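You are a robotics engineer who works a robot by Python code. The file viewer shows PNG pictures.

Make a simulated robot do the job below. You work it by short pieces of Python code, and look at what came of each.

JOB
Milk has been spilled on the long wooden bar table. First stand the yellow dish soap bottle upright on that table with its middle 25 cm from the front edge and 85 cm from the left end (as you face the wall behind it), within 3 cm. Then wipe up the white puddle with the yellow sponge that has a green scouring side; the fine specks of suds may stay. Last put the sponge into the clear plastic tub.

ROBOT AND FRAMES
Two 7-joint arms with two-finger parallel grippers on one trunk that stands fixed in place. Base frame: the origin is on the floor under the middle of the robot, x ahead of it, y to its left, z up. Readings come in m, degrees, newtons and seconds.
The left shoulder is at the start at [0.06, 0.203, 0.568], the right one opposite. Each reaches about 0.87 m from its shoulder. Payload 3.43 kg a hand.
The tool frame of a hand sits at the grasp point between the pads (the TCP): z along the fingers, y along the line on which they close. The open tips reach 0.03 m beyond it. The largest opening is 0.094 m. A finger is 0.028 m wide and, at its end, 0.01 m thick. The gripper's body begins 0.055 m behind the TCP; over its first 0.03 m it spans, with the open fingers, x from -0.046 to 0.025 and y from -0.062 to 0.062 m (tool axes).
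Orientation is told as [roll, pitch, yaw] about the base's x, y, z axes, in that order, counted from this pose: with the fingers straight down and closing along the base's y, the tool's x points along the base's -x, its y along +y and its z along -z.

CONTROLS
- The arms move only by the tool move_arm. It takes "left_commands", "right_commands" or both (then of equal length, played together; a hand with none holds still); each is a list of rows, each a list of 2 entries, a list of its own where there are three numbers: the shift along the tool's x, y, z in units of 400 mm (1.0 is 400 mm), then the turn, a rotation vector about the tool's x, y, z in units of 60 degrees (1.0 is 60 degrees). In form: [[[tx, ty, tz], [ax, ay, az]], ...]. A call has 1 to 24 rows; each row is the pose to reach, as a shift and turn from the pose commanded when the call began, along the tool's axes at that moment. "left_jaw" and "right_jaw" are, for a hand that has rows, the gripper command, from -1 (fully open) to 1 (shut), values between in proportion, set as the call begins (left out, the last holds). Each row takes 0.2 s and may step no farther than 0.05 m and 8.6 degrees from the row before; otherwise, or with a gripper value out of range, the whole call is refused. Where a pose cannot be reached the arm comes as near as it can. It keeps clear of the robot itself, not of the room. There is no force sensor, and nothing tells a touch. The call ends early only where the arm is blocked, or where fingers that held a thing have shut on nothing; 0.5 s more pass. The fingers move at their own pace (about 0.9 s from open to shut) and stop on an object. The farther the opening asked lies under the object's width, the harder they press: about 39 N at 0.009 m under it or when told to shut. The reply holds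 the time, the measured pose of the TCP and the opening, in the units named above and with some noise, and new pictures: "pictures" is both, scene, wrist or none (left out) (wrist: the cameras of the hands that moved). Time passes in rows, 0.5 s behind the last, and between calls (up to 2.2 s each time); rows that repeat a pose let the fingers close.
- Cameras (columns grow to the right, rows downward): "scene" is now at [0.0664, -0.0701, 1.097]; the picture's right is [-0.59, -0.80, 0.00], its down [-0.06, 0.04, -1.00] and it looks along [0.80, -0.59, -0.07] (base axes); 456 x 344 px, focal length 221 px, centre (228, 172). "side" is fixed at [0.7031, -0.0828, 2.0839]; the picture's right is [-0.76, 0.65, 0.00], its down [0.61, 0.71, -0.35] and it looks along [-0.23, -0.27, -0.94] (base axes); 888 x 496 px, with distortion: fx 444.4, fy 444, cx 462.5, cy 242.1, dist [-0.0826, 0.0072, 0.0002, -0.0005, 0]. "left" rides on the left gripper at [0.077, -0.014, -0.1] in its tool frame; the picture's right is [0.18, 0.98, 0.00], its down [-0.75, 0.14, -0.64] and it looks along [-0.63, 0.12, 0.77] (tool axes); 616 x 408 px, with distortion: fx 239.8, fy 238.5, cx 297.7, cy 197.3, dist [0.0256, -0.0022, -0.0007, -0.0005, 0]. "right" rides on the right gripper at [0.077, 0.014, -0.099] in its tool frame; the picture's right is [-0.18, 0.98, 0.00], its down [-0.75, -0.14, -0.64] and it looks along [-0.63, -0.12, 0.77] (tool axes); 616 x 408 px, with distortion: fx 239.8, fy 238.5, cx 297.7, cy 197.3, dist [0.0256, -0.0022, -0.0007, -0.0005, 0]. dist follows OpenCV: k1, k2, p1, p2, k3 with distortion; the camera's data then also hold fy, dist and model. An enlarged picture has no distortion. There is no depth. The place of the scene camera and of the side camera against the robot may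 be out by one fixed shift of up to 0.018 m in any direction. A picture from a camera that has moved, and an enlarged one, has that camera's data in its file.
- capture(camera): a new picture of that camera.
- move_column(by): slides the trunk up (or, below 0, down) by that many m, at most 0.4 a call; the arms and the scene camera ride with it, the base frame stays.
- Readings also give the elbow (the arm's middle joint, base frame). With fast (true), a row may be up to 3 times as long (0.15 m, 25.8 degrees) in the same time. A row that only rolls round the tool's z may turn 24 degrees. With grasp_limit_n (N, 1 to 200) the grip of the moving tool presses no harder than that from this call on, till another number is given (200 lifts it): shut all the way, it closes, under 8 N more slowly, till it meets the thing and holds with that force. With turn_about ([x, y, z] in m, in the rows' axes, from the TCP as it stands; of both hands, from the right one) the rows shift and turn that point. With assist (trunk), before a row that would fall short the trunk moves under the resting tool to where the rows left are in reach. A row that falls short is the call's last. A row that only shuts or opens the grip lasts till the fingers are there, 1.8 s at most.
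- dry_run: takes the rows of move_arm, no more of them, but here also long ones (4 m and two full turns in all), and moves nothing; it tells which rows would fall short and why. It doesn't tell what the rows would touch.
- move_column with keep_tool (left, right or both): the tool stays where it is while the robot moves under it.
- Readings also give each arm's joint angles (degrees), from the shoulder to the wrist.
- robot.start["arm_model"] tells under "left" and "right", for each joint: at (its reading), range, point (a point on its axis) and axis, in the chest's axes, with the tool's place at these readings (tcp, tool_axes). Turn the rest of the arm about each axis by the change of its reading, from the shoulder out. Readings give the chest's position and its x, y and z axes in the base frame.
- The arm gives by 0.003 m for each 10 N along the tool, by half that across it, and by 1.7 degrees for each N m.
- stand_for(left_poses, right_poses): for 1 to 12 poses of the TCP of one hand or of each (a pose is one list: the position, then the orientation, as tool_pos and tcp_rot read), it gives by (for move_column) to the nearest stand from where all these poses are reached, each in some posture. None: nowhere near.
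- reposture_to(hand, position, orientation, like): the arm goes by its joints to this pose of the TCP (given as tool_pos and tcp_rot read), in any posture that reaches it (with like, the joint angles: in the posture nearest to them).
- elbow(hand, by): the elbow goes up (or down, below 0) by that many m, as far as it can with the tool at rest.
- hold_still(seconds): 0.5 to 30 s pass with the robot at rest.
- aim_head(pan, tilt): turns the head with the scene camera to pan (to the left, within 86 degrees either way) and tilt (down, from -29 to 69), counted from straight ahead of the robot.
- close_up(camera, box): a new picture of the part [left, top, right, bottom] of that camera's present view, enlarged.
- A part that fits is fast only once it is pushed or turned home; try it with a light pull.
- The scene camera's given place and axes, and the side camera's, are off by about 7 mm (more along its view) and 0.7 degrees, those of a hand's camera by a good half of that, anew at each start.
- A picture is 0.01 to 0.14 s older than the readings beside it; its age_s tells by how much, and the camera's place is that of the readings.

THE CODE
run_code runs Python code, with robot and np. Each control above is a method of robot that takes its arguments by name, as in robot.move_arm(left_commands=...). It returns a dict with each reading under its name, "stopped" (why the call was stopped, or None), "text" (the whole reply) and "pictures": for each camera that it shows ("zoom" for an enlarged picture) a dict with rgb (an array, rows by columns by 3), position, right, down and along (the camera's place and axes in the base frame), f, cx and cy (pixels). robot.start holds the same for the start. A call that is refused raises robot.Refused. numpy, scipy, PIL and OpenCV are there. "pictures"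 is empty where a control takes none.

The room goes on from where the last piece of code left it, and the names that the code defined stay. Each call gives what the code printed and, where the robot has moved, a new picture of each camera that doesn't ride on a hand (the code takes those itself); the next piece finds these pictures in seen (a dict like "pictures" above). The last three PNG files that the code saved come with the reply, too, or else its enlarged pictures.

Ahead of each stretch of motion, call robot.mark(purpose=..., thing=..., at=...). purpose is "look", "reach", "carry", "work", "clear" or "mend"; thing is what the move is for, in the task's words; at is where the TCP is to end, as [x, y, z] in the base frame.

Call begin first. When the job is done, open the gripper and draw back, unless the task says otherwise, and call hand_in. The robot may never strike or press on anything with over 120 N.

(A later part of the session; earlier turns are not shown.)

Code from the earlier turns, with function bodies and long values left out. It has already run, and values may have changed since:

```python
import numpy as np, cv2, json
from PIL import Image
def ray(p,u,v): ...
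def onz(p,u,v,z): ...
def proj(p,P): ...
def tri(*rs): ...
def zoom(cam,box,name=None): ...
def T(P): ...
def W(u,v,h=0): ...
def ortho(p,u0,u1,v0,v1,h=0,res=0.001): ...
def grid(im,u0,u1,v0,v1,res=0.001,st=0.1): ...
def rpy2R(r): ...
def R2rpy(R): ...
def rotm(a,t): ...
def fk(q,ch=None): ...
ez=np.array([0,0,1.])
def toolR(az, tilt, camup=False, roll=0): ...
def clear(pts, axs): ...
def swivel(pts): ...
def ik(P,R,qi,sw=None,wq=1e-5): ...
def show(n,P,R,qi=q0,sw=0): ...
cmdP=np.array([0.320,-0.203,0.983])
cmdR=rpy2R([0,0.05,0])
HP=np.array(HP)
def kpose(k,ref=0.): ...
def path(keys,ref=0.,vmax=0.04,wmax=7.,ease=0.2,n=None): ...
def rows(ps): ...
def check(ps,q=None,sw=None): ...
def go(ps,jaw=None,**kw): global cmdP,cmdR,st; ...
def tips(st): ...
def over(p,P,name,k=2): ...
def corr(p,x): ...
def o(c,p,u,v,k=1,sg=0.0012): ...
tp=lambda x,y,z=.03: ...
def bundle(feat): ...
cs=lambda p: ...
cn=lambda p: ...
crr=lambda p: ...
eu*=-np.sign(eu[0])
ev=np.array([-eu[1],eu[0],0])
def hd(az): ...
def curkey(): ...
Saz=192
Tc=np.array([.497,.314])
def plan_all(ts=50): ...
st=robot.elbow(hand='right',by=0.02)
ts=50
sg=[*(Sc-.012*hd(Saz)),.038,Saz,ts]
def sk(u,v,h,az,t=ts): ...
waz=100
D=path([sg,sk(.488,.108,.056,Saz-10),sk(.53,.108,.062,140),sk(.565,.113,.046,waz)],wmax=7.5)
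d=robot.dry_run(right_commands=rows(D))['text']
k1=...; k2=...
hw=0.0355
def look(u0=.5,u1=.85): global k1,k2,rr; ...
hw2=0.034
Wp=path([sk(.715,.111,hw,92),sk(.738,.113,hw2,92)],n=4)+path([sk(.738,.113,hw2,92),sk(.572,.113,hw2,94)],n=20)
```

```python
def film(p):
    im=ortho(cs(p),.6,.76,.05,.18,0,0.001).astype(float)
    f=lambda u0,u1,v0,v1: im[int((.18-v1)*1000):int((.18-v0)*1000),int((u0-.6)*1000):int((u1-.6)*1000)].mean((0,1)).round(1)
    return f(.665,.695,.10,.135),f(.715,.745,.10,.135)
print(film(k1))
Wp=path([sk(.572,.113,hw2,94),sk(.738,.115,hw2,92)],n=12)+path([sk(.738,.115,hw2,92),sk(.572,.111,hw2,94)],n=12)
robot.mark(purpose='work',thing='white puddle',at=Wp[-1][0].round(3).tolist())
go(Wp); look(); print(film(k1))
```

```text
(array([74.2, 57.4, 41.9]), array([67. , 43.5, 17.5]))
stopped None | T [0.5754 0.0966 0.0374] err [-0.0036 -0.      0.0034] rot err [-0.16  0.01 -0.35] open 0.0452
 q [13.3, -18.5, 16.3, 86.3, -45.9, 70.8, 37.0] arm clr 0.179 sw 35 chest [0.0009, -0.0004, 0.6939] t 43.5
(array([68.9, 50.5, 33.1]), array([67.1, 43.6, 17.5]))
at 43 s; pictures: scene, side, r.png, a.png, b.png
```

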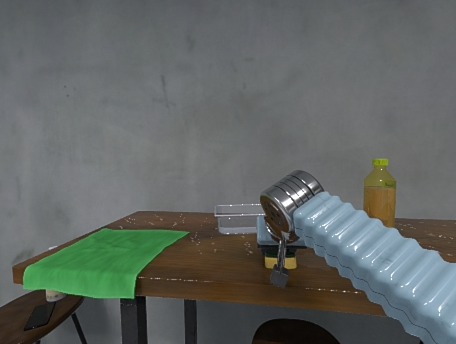

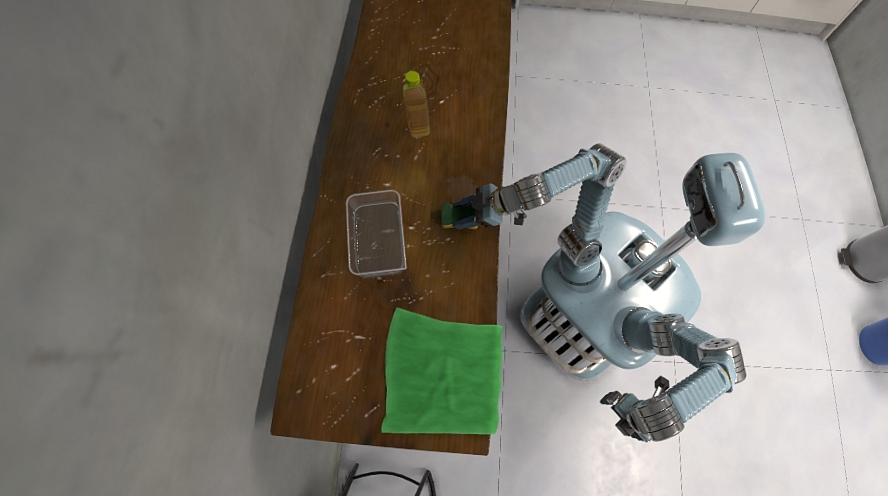

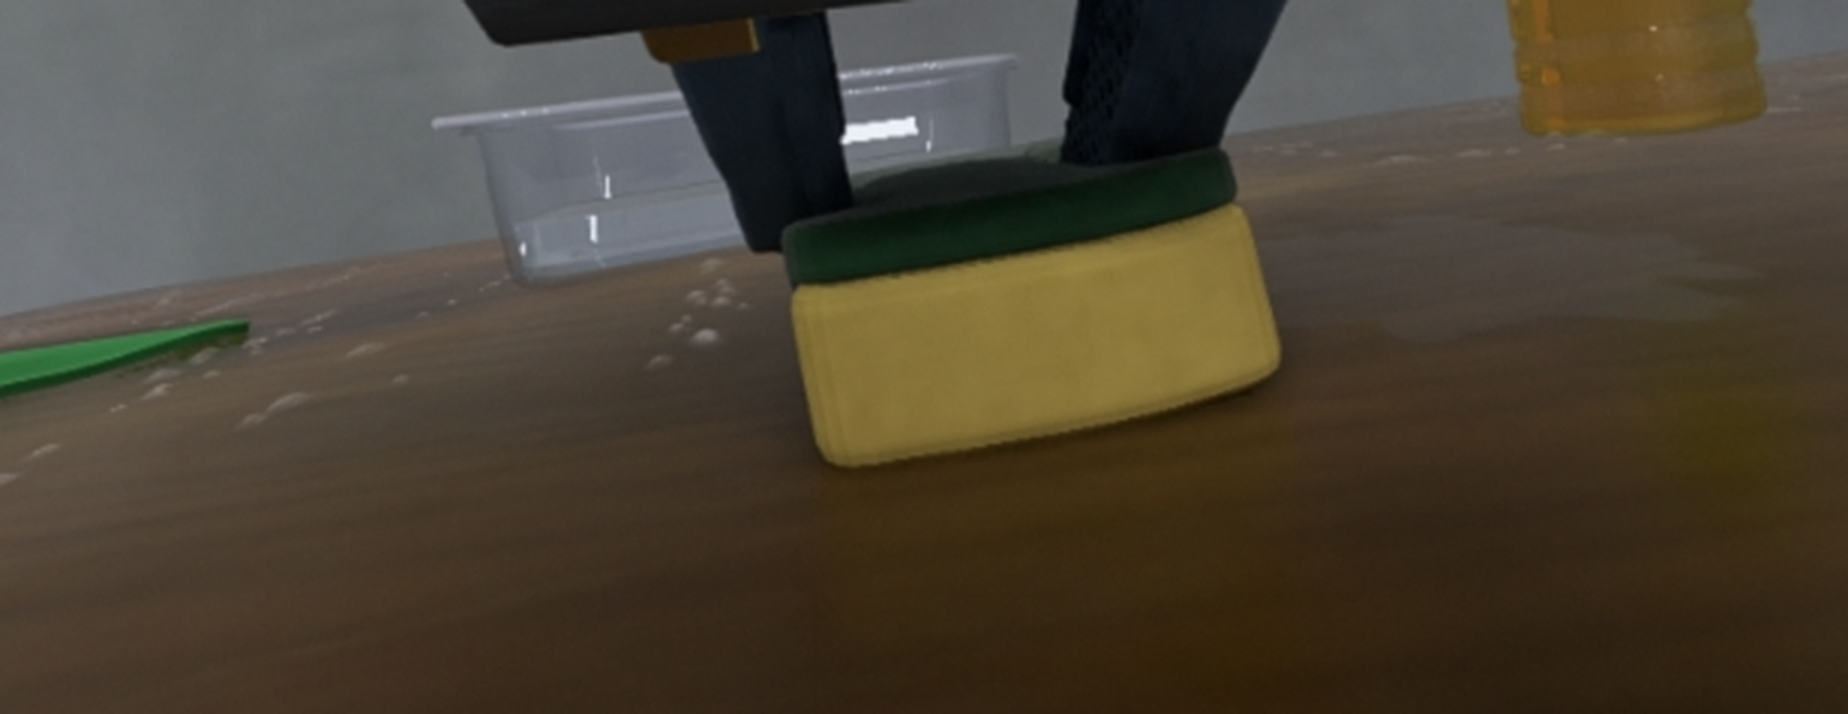

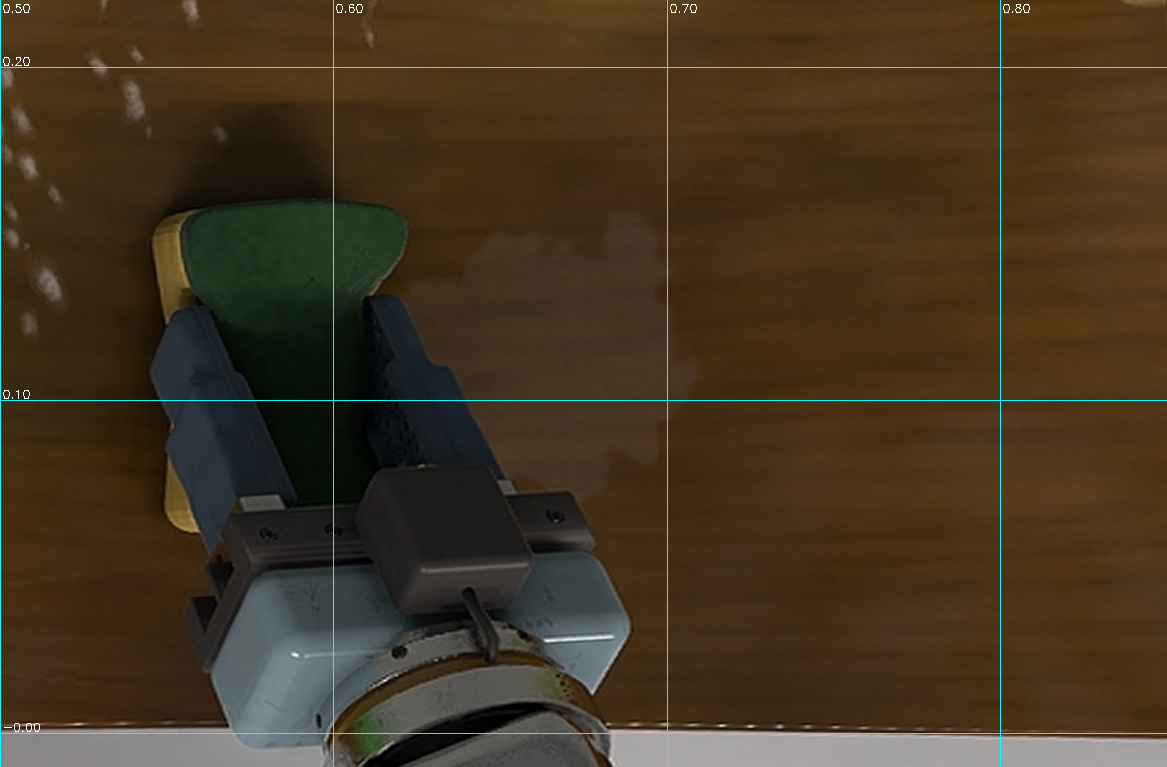

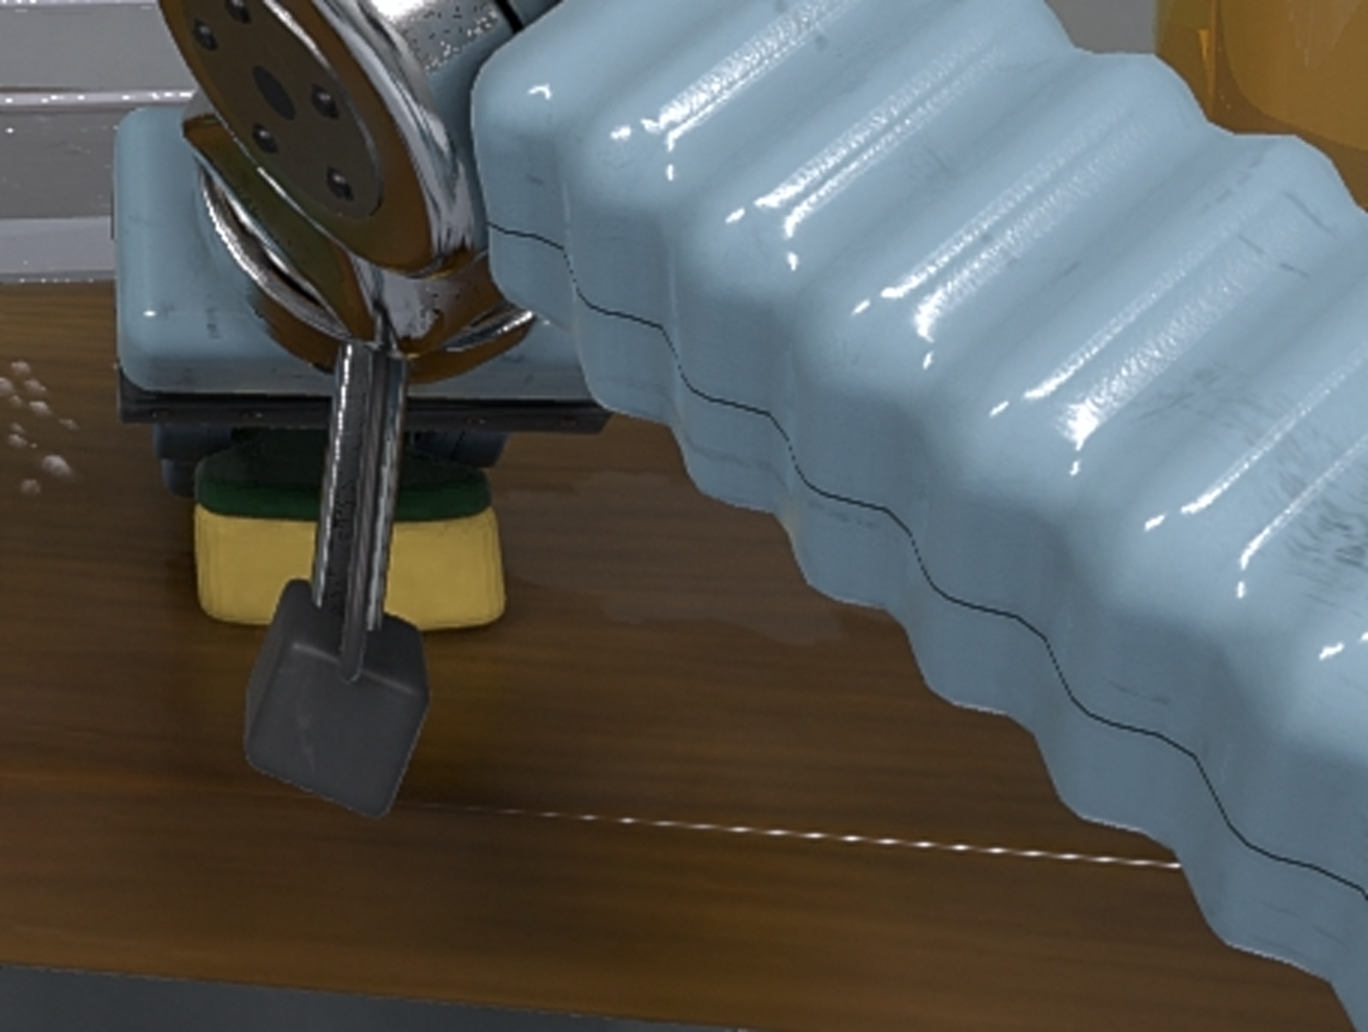

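```python
hw3=0.033
Wp=path([sk(.572,.111,hw2,94),sk(.60,.113,hw3,94),sk(.732,.117,hw3,92)],n=12)+path([sk(.732,.117,hw3,92),sk(.578,.114,hw3,94)],n=12)
robot.mark(purpose='work',thing='white puddle',at=Wp[-1][0].round(3).tolist())
go(Wp); look(); print(film(k1))
```

```text
stopped None | T [0.5815 0.0998 0.0382] err [-0.0034 -0.0003  0.0052] rot err [-0.21  0.05 -0.43] open 0.0452
 q [12.7, -18.5, 14.9, 86.0, -45.9, 70.5, 36.2] arm clr 0.177 sw 36 chest [0.0007, -0.0, 0.6933] t 48.7
(array([65.5, 45.9, 26.7]), array([66.2, 42.9, 17.3]))
at 49 s; pictures: scene, side, r.png, a.png, b.png
```

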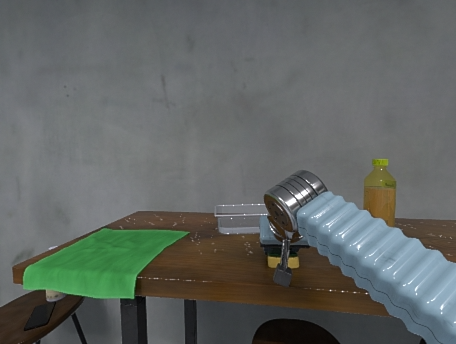

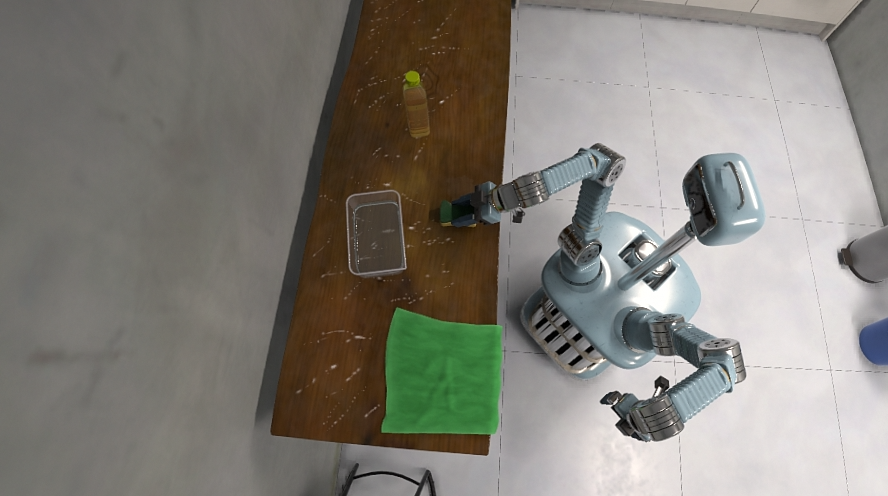

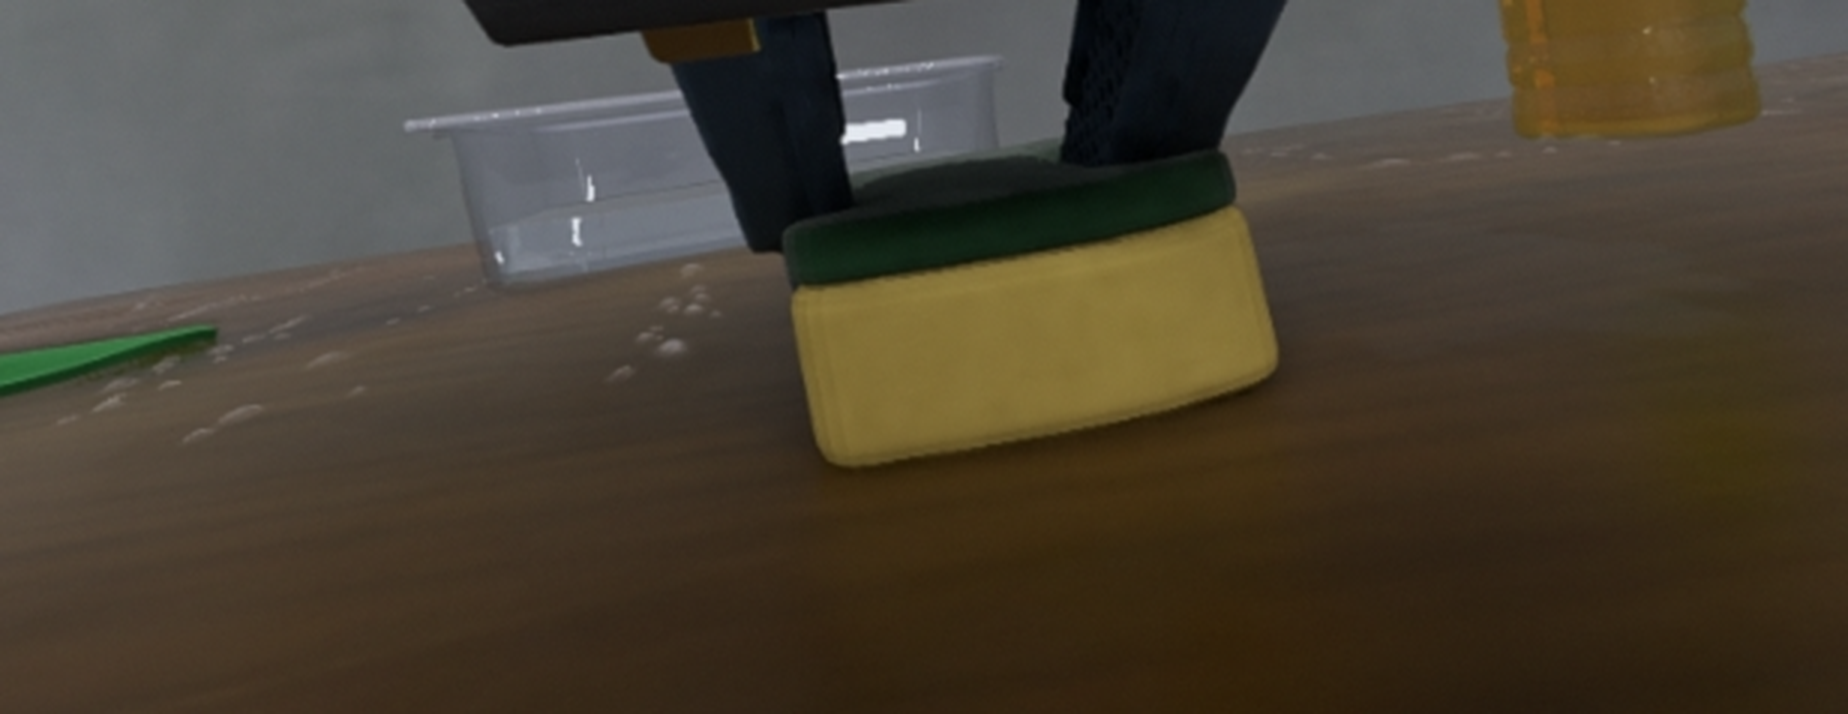

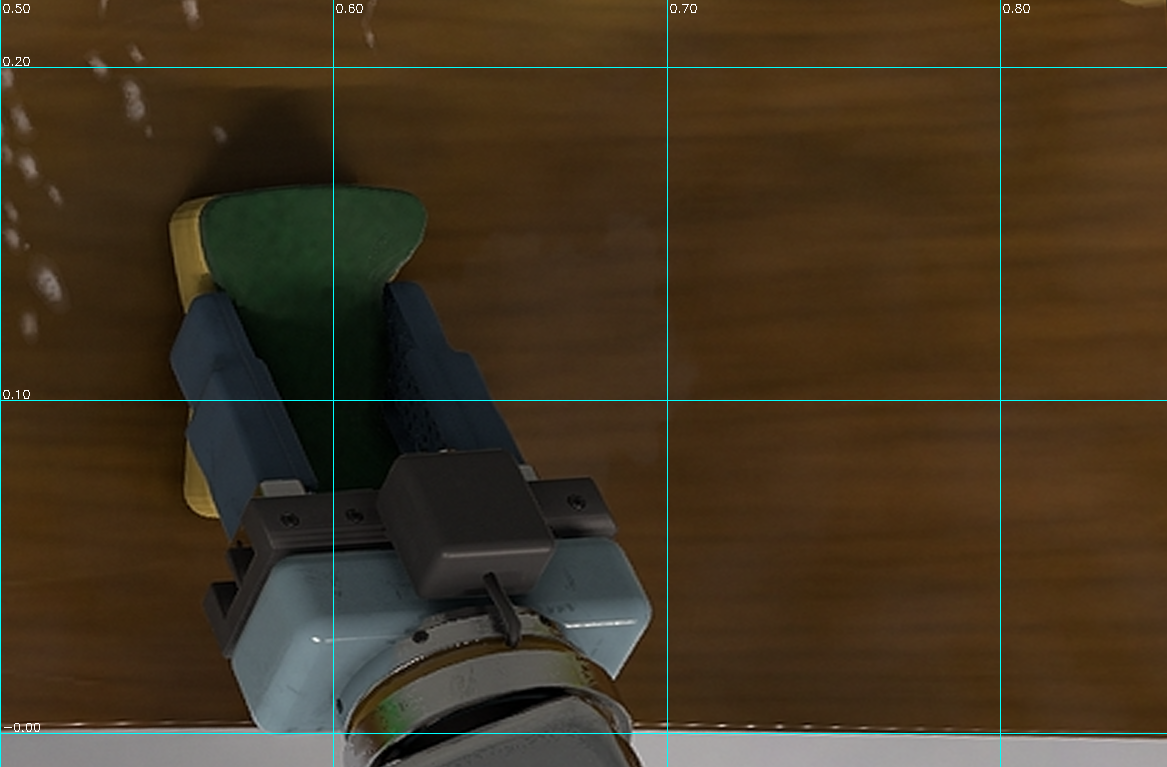

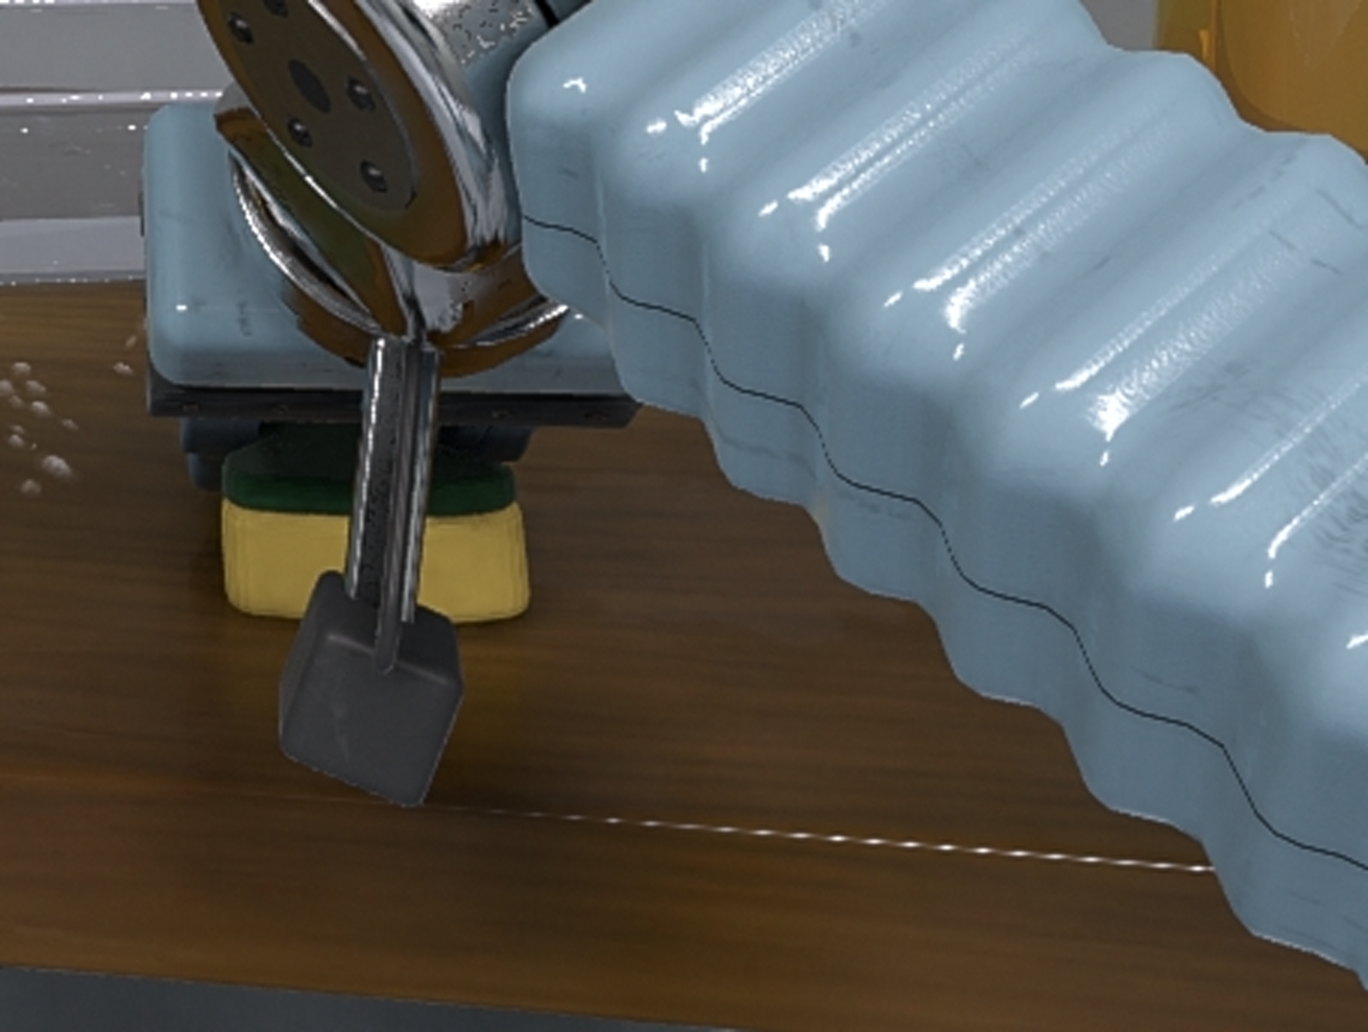

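```python
Wp=path([sk(.578,.114,hw3,94),sk(.60,.114,hw2,94),sk(.715,.116,hw2,92)],n=12)+path([sk(.715,.116,hw2,92),sk(.585,.113,hw2,94)],n=12)
robot.mark(purpose='work',thing='white puddle',at=Wp[-1][0].round(3).tolist())
go(Wp); look(); print(film(k1))
im=ortho(cs(k1),.5,.85,-.01,.22,0.0,0.0003)
Image.fromarray(np.clip((im[...,2].astype(float)-8)*8,0,255).astype(np.uint8)).save('b.png')
```

```text
stopped None | T [0.5876 0.0985 0.0385] err [-0.003   0.0005  0.0045] rot err [-0.23 -0.07 -0.15] open 0.0452
 q [13.9, -19.7, 14.7, 86.5, -44.5, 69.8, 34.7] arm clr 0.179 sw 36 chest [0.0007, -0.0, 0.6933] t 54.1
(array([64.2, 43.6, 22.9]), array([65.1, 42.2, 17.1]))
at 54 s; pictures: scene, side, r.png, a.png, b.png
```

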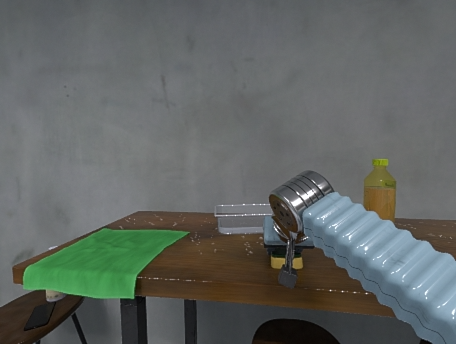

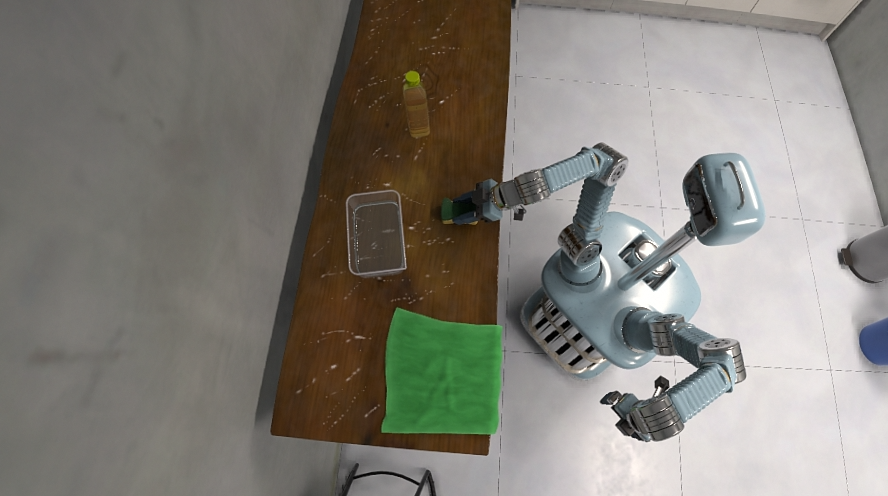

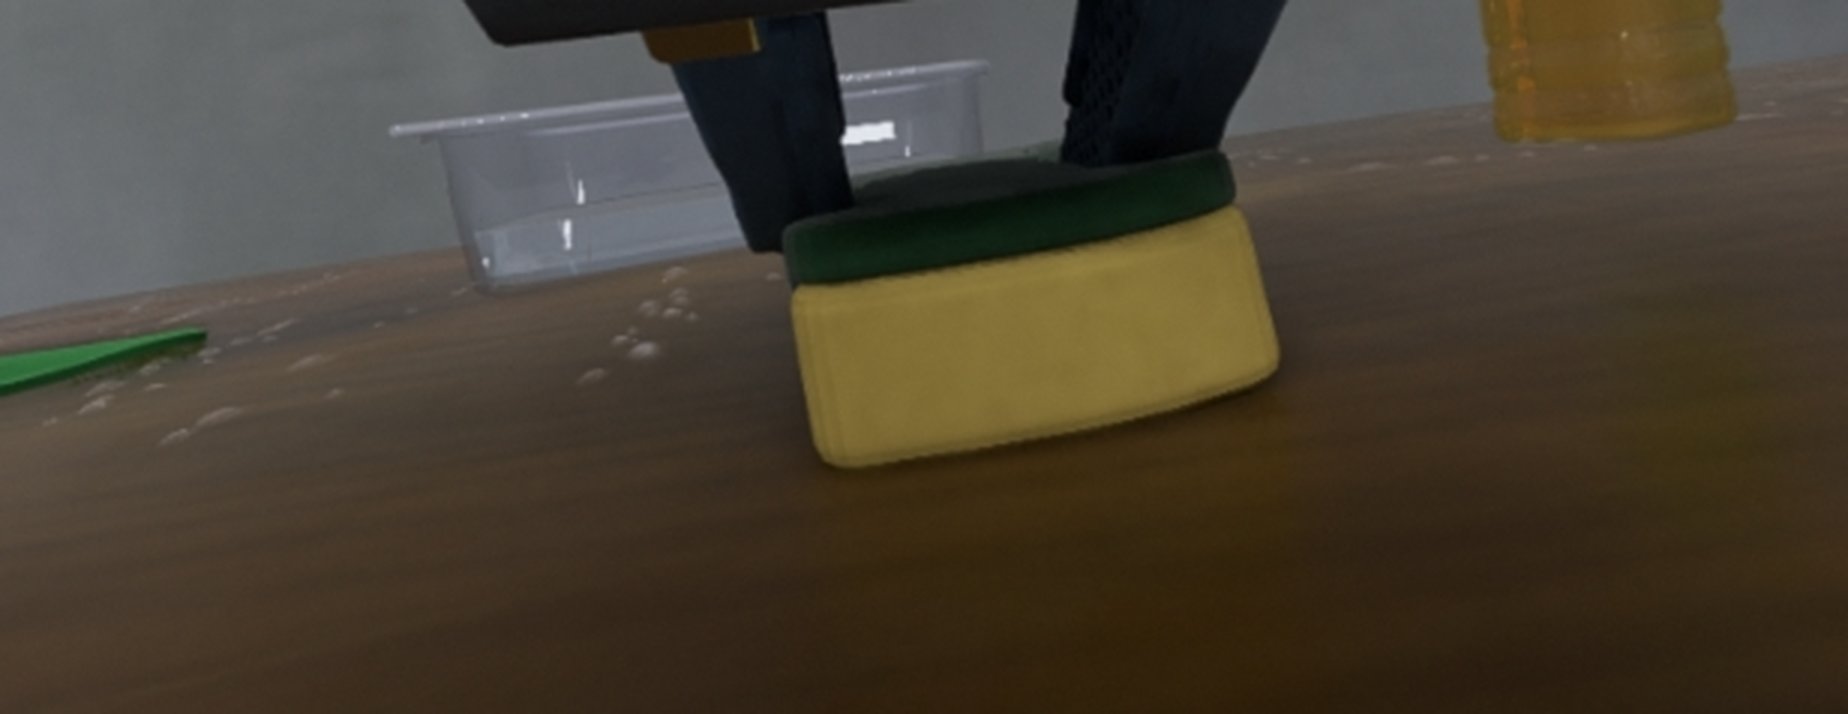

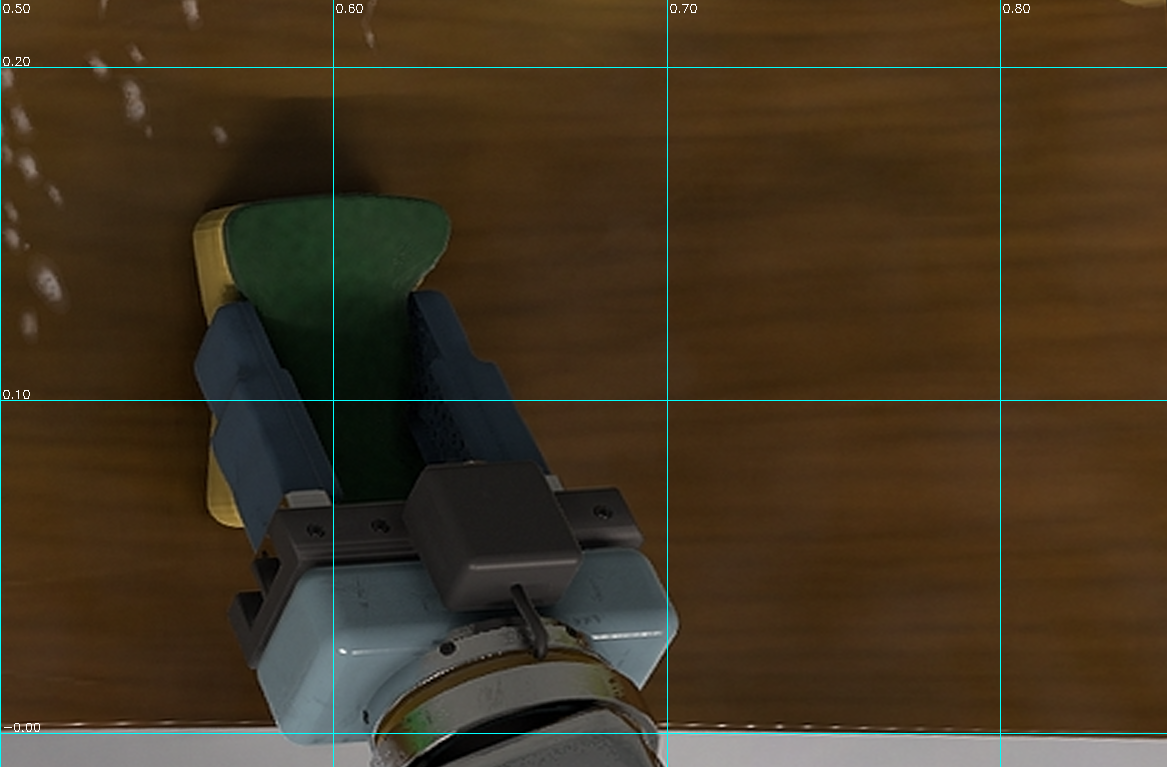

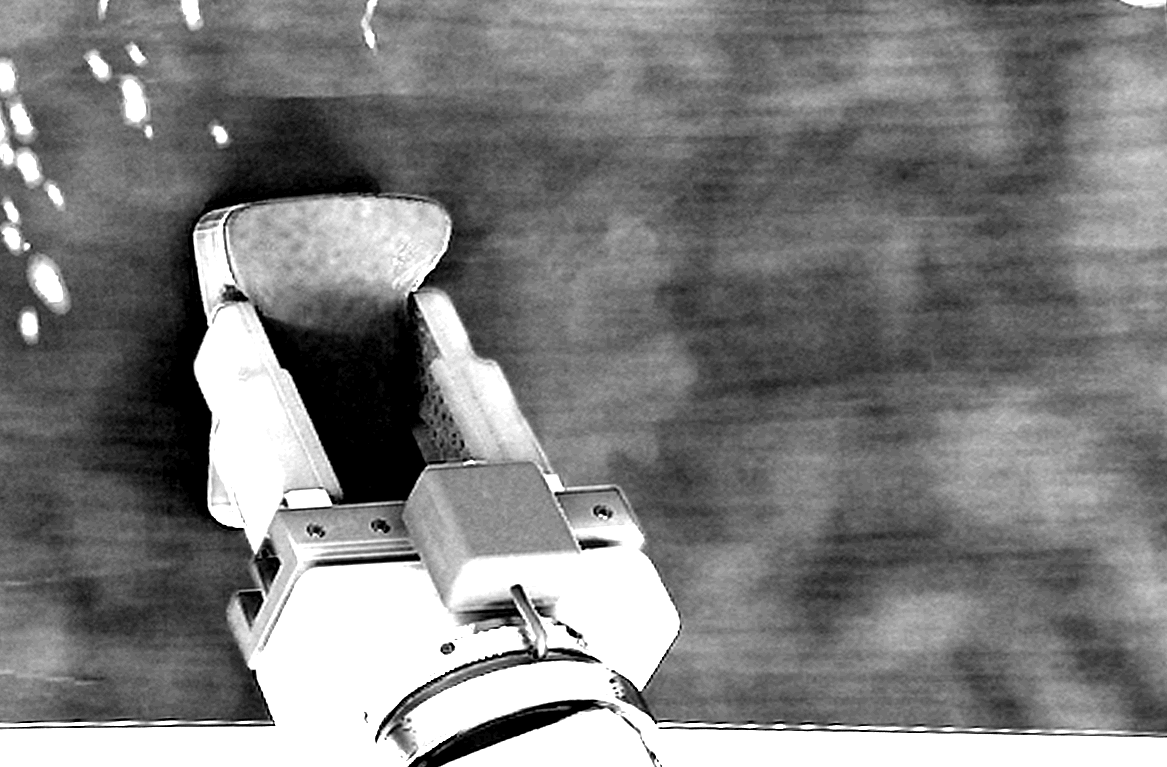

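```python
Rg=toolR(90,ts)
SPT=np.array([Rg.T@((.012+a*.049)*ev+b*.033*eu+h*ez) for a in np.linspace(-1,1,15) for b in (-1,1) for h in (-.042,-.025,-.008)])
BODY=np.array([[.025,y,z] for y in (-.062,0,.062) for z in np.linspace(-.055,-.12,14)]+[[x,y,-.055] for y in (-.062,.062) for x in np.linspace(0,.025,6)]+[[.015,y,z] for y in (-.06,.06) for z in np.linspace(-.055,.03,18)]+list(HP[16:]))
def tubd(Pw):
    t=np.array([T(x) for x in Pw]);d=t[:,:2]-Tc;a=np.abs(d@hd(12));b=np.abs(d@hd(102));h=t[:,2]
    hc=np.clip(h,0,.066);wa=.098+.010*hc/.066;wb=.056+.0105*hc/.066
    ins=np.minimum(wa-a,wb-b); out=np.hypot(np.maximum(a-wa,0),np.maximum(b-wb,0))
    lat=np.where(ins>0,ins,np.maximum(out-.004,0))
    return np.hypot(lat,h-hc).min()
def tubcheck(ps,q=None,sp=True):
    q=np.array(st['right_joint angles']) if q is None else q
    for i,(P,R) in enumerate(ps):
        q,e,ea,c,sv,d=ik(P,R,q,None,1e-4)
        print(i,np.round(T(P),3),np.round(q).astype(int),'e %.3f arm %.3f sw %.0f d %.3f | sponge %.3f body %.3f'%(e,c,sv,d,tubd(P+SPT@R.T),tubd(P+BODY@R.T)))
    return q
Tp=Tc+.012*hd(12)
print(curkey())
top=sk(*Tp,.128,102,68); fin=sk(*(Tp-.002*hd(102)),.064,102,56)
E=path([curkey(),sk(.578,.12,.085,96,52),sk(.555,.175,.128,99,57),sk(*(Tp-.04*hd(102)),.132,102,65),top],vmax=.032)
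q=tubcheck(E)
E2=path([top,sk(*(Tp-.005*hd(102)),.10,102,62),fin],vmax=.018);_=tubcheck(E2,q)
print(robot.dry_run(right_commands=rows(E+E2))['text'])
for sw in (25,15):
    q=ik(cmdP,cmdR,st['right_joint angles'],sw,1e-6)[0];print(sw,fk(q)[2][3]-fk(st['right_joint angles'])[2][3]);_=tubcheck((E+E2),q)
```

```text
[np.float64(0.5858370776849294), np.float64(0.10102923139688212), np.float64(0.03400000000000003), np.float64(94.0), np.float64(50.0)]
0 [0.585 0.101 0.047] [ 14 -18  15  84 -44  71  34] e 0.000 arm 0.183 sw 36 d 0.540 | sponge 0.095 body 0.142
1 [0.582 0.105 0.071] [ 13 -16  16  78 -45  74  31] e 0.000 arm 0.196 sw 38 d 0.560 | sponge 0.088 body 0.135
2 [0.576 0.115 0.097] [ 13 -12  18  70 -46  76  29] e 0.000 arm 0.201 sw 40 d 0.583 | sponge 0.076 body 0.120
3 [0.568 0.135 0.116] [ 12  -8  19  62 -47  77  26] e 0.000 arm 0.194 sw 42 d 0.603 | sponge 0.055 body 0.101
4 [0.558 0.16  0.127] [ 12  -3  20  56 -49  76  24] e 0.000 arm 0.179 sw 43 d 0.617 | sponge 0.037 body 0.080
5 [0.548 0.186 0.13 ] [ 13   0  19  52 -49  73  22] e 0.000 arm 0.163 sw 43 d 0.625 | sponge 0.031 body 0.057
6 [0.537 0.213 0.131] [ 13   4  19  48 -49  70  20] e 0.000 arm 0.144 sw 43 d 0.634 | sponge 0.029 body 0.041
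7 [0.527 0.24  0.132] [ 13   9  19  42 -50  68  18] e 0.000 arm 0.124 sw 43 d 0.643 | sponge 0.024 body 0.040
8 [0.519 0.268 0.132] [ 13  15  19  35 -50  66  15] e 0.000 arm 0.100 sw 44 d 0.652 | sponge 0.016 body 0.052
9 [0.514 0.292 0.13 ] [ 12  20  19  27 -51  65  12] e 0.000 arm 0.077 sw 45 d 0.659 | sponge 0.023 body 0.053
10 [0.511 0.305 0.128] [ 11  23  19  21 -51  65  10] e 0.000 arm 0.061 sw 46 d 0.662 | sponge 0.034 body 0.052
0 [0.512 0.303 0.122] [ 12  23  19  23 -51  66  11] e 0.000 arm 0.063 sw 46 d 0.661 | sponge 0.030 body 0.047
1 [0.512 0.301 0.11 ] [ 13  21  19  26 -50  67  12] e 0.000 arm 0.065 sw 45 d 0.660 | sponge 0.023 body 0.040
2 [0.512 0.3   0.096] [ 14  21  19  28 -49  68  12] e 0.000 arm 0.065 sw 44 d 0.658 | sponge 0.015 body 0.035
3 [0.512 0.3   0.082] [ 15  20  20  30 -48  69  13] e 0.000 arm 0.063 sw 43 d 0.656 | sponge 0.014 body 0.024
4 [0.512 0.302 0.07 ] [ 16  20  20  32 -47  70  13] e 0.000 arm 0.061 sw 42 d 0.655 | sponge 0.011 body 0.014
5 [0.512 0.303 0.064] [ 17  20  20  32 -46  70  13] e 0.000 arm 0.059 sw 42 d 0.654 | sponge 0.009 body 0.009
every row is in reach
25 [0.0048 0.0339 0.0084]
0 [0.585 0.101 0.047] [ 32 -21  25  84 -35  66  28] e 0.000 arm 0.185 sw 26 d 0.540 | sponge 0.095 body 0.142
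1 [0.582 0.105 0.071] [ 32 -18  27  78 -36  69  26] e 0.000 arm 0.200 sw 28 d 0.560 | sponge 0.088 body 0.135
2 [0.576 0.115 0.097] [ 32 -14  30  70 -38  72  24] e 0.000 arm 0.208 sw 31 d 0.583 | sponge 0.076 body 0.120
3 [0.568 0.135 0.116] [ 32  -9  33  62 -41  74  23] e 0.000 arm 0.200 sw 36 d 0.603 | sponge 0.055 body 0.101
4 [0.558 0.16  0.127] [ 31  -4  36  56 -46  75  23] e 0.000 arm 0.183 sw 41 d 0.617 | sponge 0.037 body 0.080
5 [0.548 0.186 0.13 ] [ 30   1  37  52 -49  73  22] e 0.000 arm 0.162 sw 43 d 0.625 | sponge 0.031 body 0.057
6 [0.537 0.213 0.131] [ 28   5  37  48 -53  71  21] e 0.000 arm 0.140 sw 47 d 0.634 | sponge 0.029 body 0.041
7 [0.527 0.24  0.132] [ 25  10  37  42 -56  70  19] e 0.000 arm 0.116 sw 50 d 0.643 | sponge 0.024 body 0.040
8 [0.519 0.268 0.132] [ 22  16  37  35 -60  69  17] e 0.000 arm 0.090 sw 54 d 0.652 | sponge 0.016 body 0.052
9 [0.514 0.292 0.13 ] [ 18  21  36  27 -62  67  14] e 0.000 arm 0.067 sw 56 d 0.659 | sponge 0.023 body 0.053
10 [0.511 0.305 0.128] [ 16  24  36  21 -64  67  11] e 0.000 arm 0.053 sw 58 d 0.662 | sponge 0.034 body 0.052
11 [0.512 0.303 0.122] [ 17  24  36  23 -63  68  12] e 0.000 arm 0.054 sw 58 d 0.661 | sponge 0.030 body 0.047
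12 [0.512 0.301 0.11 ] [ 19  23  36  26 -62  69  13] e 0.000 arm 0.056 sw 56 d 0.660 | sponge 0.023 body 0.040
13 [0.512 0.3   0.096] [ 21  22  36  28 -60  70  14] e 0.000 arm 0.055 sw 55 d 0.658 | sponge 0.015 body 0.035
14 [0.512 0.3   0.082] [ 22  22  37  30 -59  71  15] e 0.000 arm 0.053 sw 54 d 0.656 | sponge 0.014 body 0.024
15 [0.512 0.302 0.07 ] [ 23  22  37  32 -58  72  15] e 0.000 arm 0.050 sw 53 d 0.655 | sponge 0.011 body 0.014
16 [0.512 0.303 0.064] [ 24  22  37  32 -57  72  15] e 0.000 arm 0.048 sw 53 d 0.654 | sponge 0.009 body 0.009
15 [0.0135 0.0673 0.0139]
0 [0.585 0.101 0.047] [ 47 -24  31  84 -25  63  21] e 0.000 arm 0.186 sw 16 d 0.540 | sponge 0.095 body 0.142
1 [0.582 0.105 0.071] [ 48 -21  33  78 -26  66  20] e 0.000 arm 0.203 sw 18 d 0.560 | sponge 0.088 body 0.135
2 [0.576 0.115 0.097] [ 49 -18  37  70 -28  69  19] e 0.000 arm 0.213 sw 21 d 0.583 | sponge 0.076 body 0.120
3 [0.568 0.135 0.116] [ 51 -12  44  62 -33  71  19] e 0.000 arm 0.207 sw 27 d 0.603 | sponge 0.055 body 0.101
4 [0.558 0.16  0.127] [ 50  -5  50  56 -42  73  21] e 0.000 arm 0.187 sw 36 d 0.617 | sponge 0.037 body 0.080
5 [0.548 0.186 0.13 ] [ 46   1  53  52 -50  73  22] e 0.000 arm 0.162 sw 44 d 0.625 | sponge 0.031 body 0.057
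6 [0.537 0.213 0.131] [ 40   6  54  48 -57  73  22] e 0.000 arm 0.134 sw 51 d 0.634 | sponge 0.029 body 0.041
7 [0.527 0.24  0.132] [ 34  12  53  42 -64  72  21] e 0.000 arm 0.106 sw 57 d 0.643 | sponge 0.024 body 0.040
8 [0.519 0.268 0.132] [ 28  18  52  35 -69  71  18] e 0.000 arm 0.079 sw 63 d 0.652 | sponge 0.016 body 0.052
9 [0.514 0.292 0.13 ] [ 23  22  50  27 -73  70  15] e 0.000 arm 0.057 sw 67 d 0.659 | sponge 0.023 body 0.053
10 [0.511 0.305 0.128] [ 19  26  49  21 -75  69  12] e 0.000 arm 0.044 sw 69 d 0.662 | sponge 0.034 body 0.052
11 [0.512 0.303 0.122] [ 21  25  50  23 -74  70  13] e 0.000 arm 0.045 sw 68 d 0.661 | sponge 0.030 body 0.047
12 [0.512 0.301 0.11 ] [ 23  24  50  26 -72  71  14] e 0.000 arm 0.046 sw 67 d 0.660 | sponge 0.023 body 0.040
13 [0.512 0.3   0.096] [ 25  24  51  28 -70  73  15] e 0.000 arm 0.045 sw 65 d 0.658 | sponge 0.015 body 0.035
14 [0.512 0.3   0.082] [ 27  24  51  30 -69  74  16] e 0.000 arm 0.042 sw 64 d 0.656 | sponge 0.014 body 0.024
15 [0.512 0.302 0.07 ] [ 28  24  51  32 -68  75  16] e 0.000 arm 0.039 sw 63 d 0.655 | sponge 0.011 body 0.014
16 [0.512 0.303 0.064] [ 29  24  51  32 -67  75  17] e 0.000 arm 0.037 sw 63 d 0.654 | sponge 0.009 body 0.009
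at 54 s; pictures: scene, side
```

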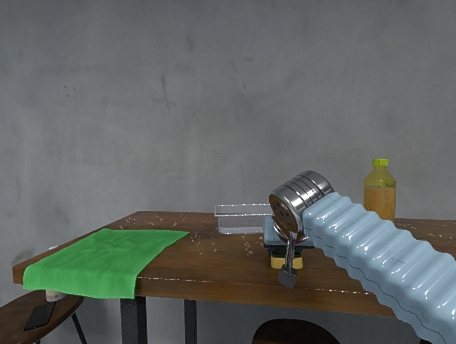

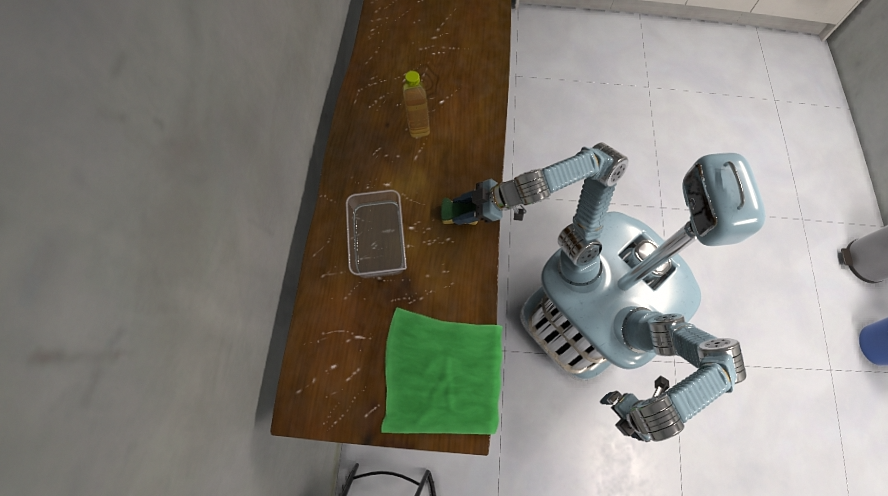

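```python
mid=sk(*(Tp-.07*hd(102)),.132,101,65)
E=path([curkey(),sk(.578,.12,.085,96,52),sk(.555,.175,.126,99,58),mid],vmax=.032)
q=tubcheck(E)
robot.mark(purpose='carry',thing='yellow sponge',at=W(*fin[:3]).round(3).tolist())
go(E,pictures='wrist'); r6=st['pictures']['right']
def spw(): return np.array(st['right_tool_pos'])+SPT[[0,3,2,5,-6,-3,-4,-1]]@rpy2R(st['right_tcp_rot']).T
over(crr(r6),spw(),'r.png',2)
over(cs(zoom('side',[335,140,515,285])),spw(),'a.png',2); over(cn(zoom('scene',[190,160,370,296])),spw(),'b.png',3)
```

```text
0 [0.585 0.102 0.048] [ 14 -18  15  84 -44  71  33] e 0.000 arm 0.183 sw 36 d 0.541 | sponge 0.095 body 0.142
1 [0.582 0.105 0.074] [ 13 -16  17  77 -45  74  31] e 0.000 arm 0.197 sw 38 d 0.563 | sponge 0.087 body 0.134
2 [0.574 0.118 0.101] [ 13 -12  18  69 -46  76  28] e 0.000 arm 0.200 sw 41 d 0.586 | sponge 0.071 body 0.116
3 [0.565 0.142 0.119] [ 13  -7  19  62 -48  75  26] e 0.000 arm 0.190 sw 42 d 0.604 | sponge 0.047 body 0.094
4 [0.554 0.17  0.127] [ 13  -3  19  57 -49  72  24] e 0.000 arm 0.175 sw 42 d 0.615 | sponge 0.032 body 0.069
5 [0.542 0.199 0.13 ] [ 13   1  19  53 -50  68  23] e 0.000 arm 0.157 sw 42 d 0.623 | sponge 0.031 body 0.048
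6 [0.531 0.223 0.132] [ 13   5  18  49 -50  66  22] e 0.000 arm 0.141 sw 42 d 0.630 | sponge 0.028 body 0.039
7 [0.526 0.236 0.132] [ 13   7  18  47 -51  64  21] e 0.000 arm 0.131 sw 42 d 0.634 | sponge 0.025 body 0.040
stopped None | T [0.5271 0.2348 0.1353] err [-0.0021 -0.0001  0.0033] rot err [-0.03  0.02  0.11] open 0.0449
 q [13.0, 6.2, 18.7, 47.1, -50.7, 64.6, 20.7] arm clr 0.134 sw 42 chest [0.0011, 0.0001, 0.6929] t 56.1
at 56 s; pictures: scene, side, r.png, a.png, b.png
```

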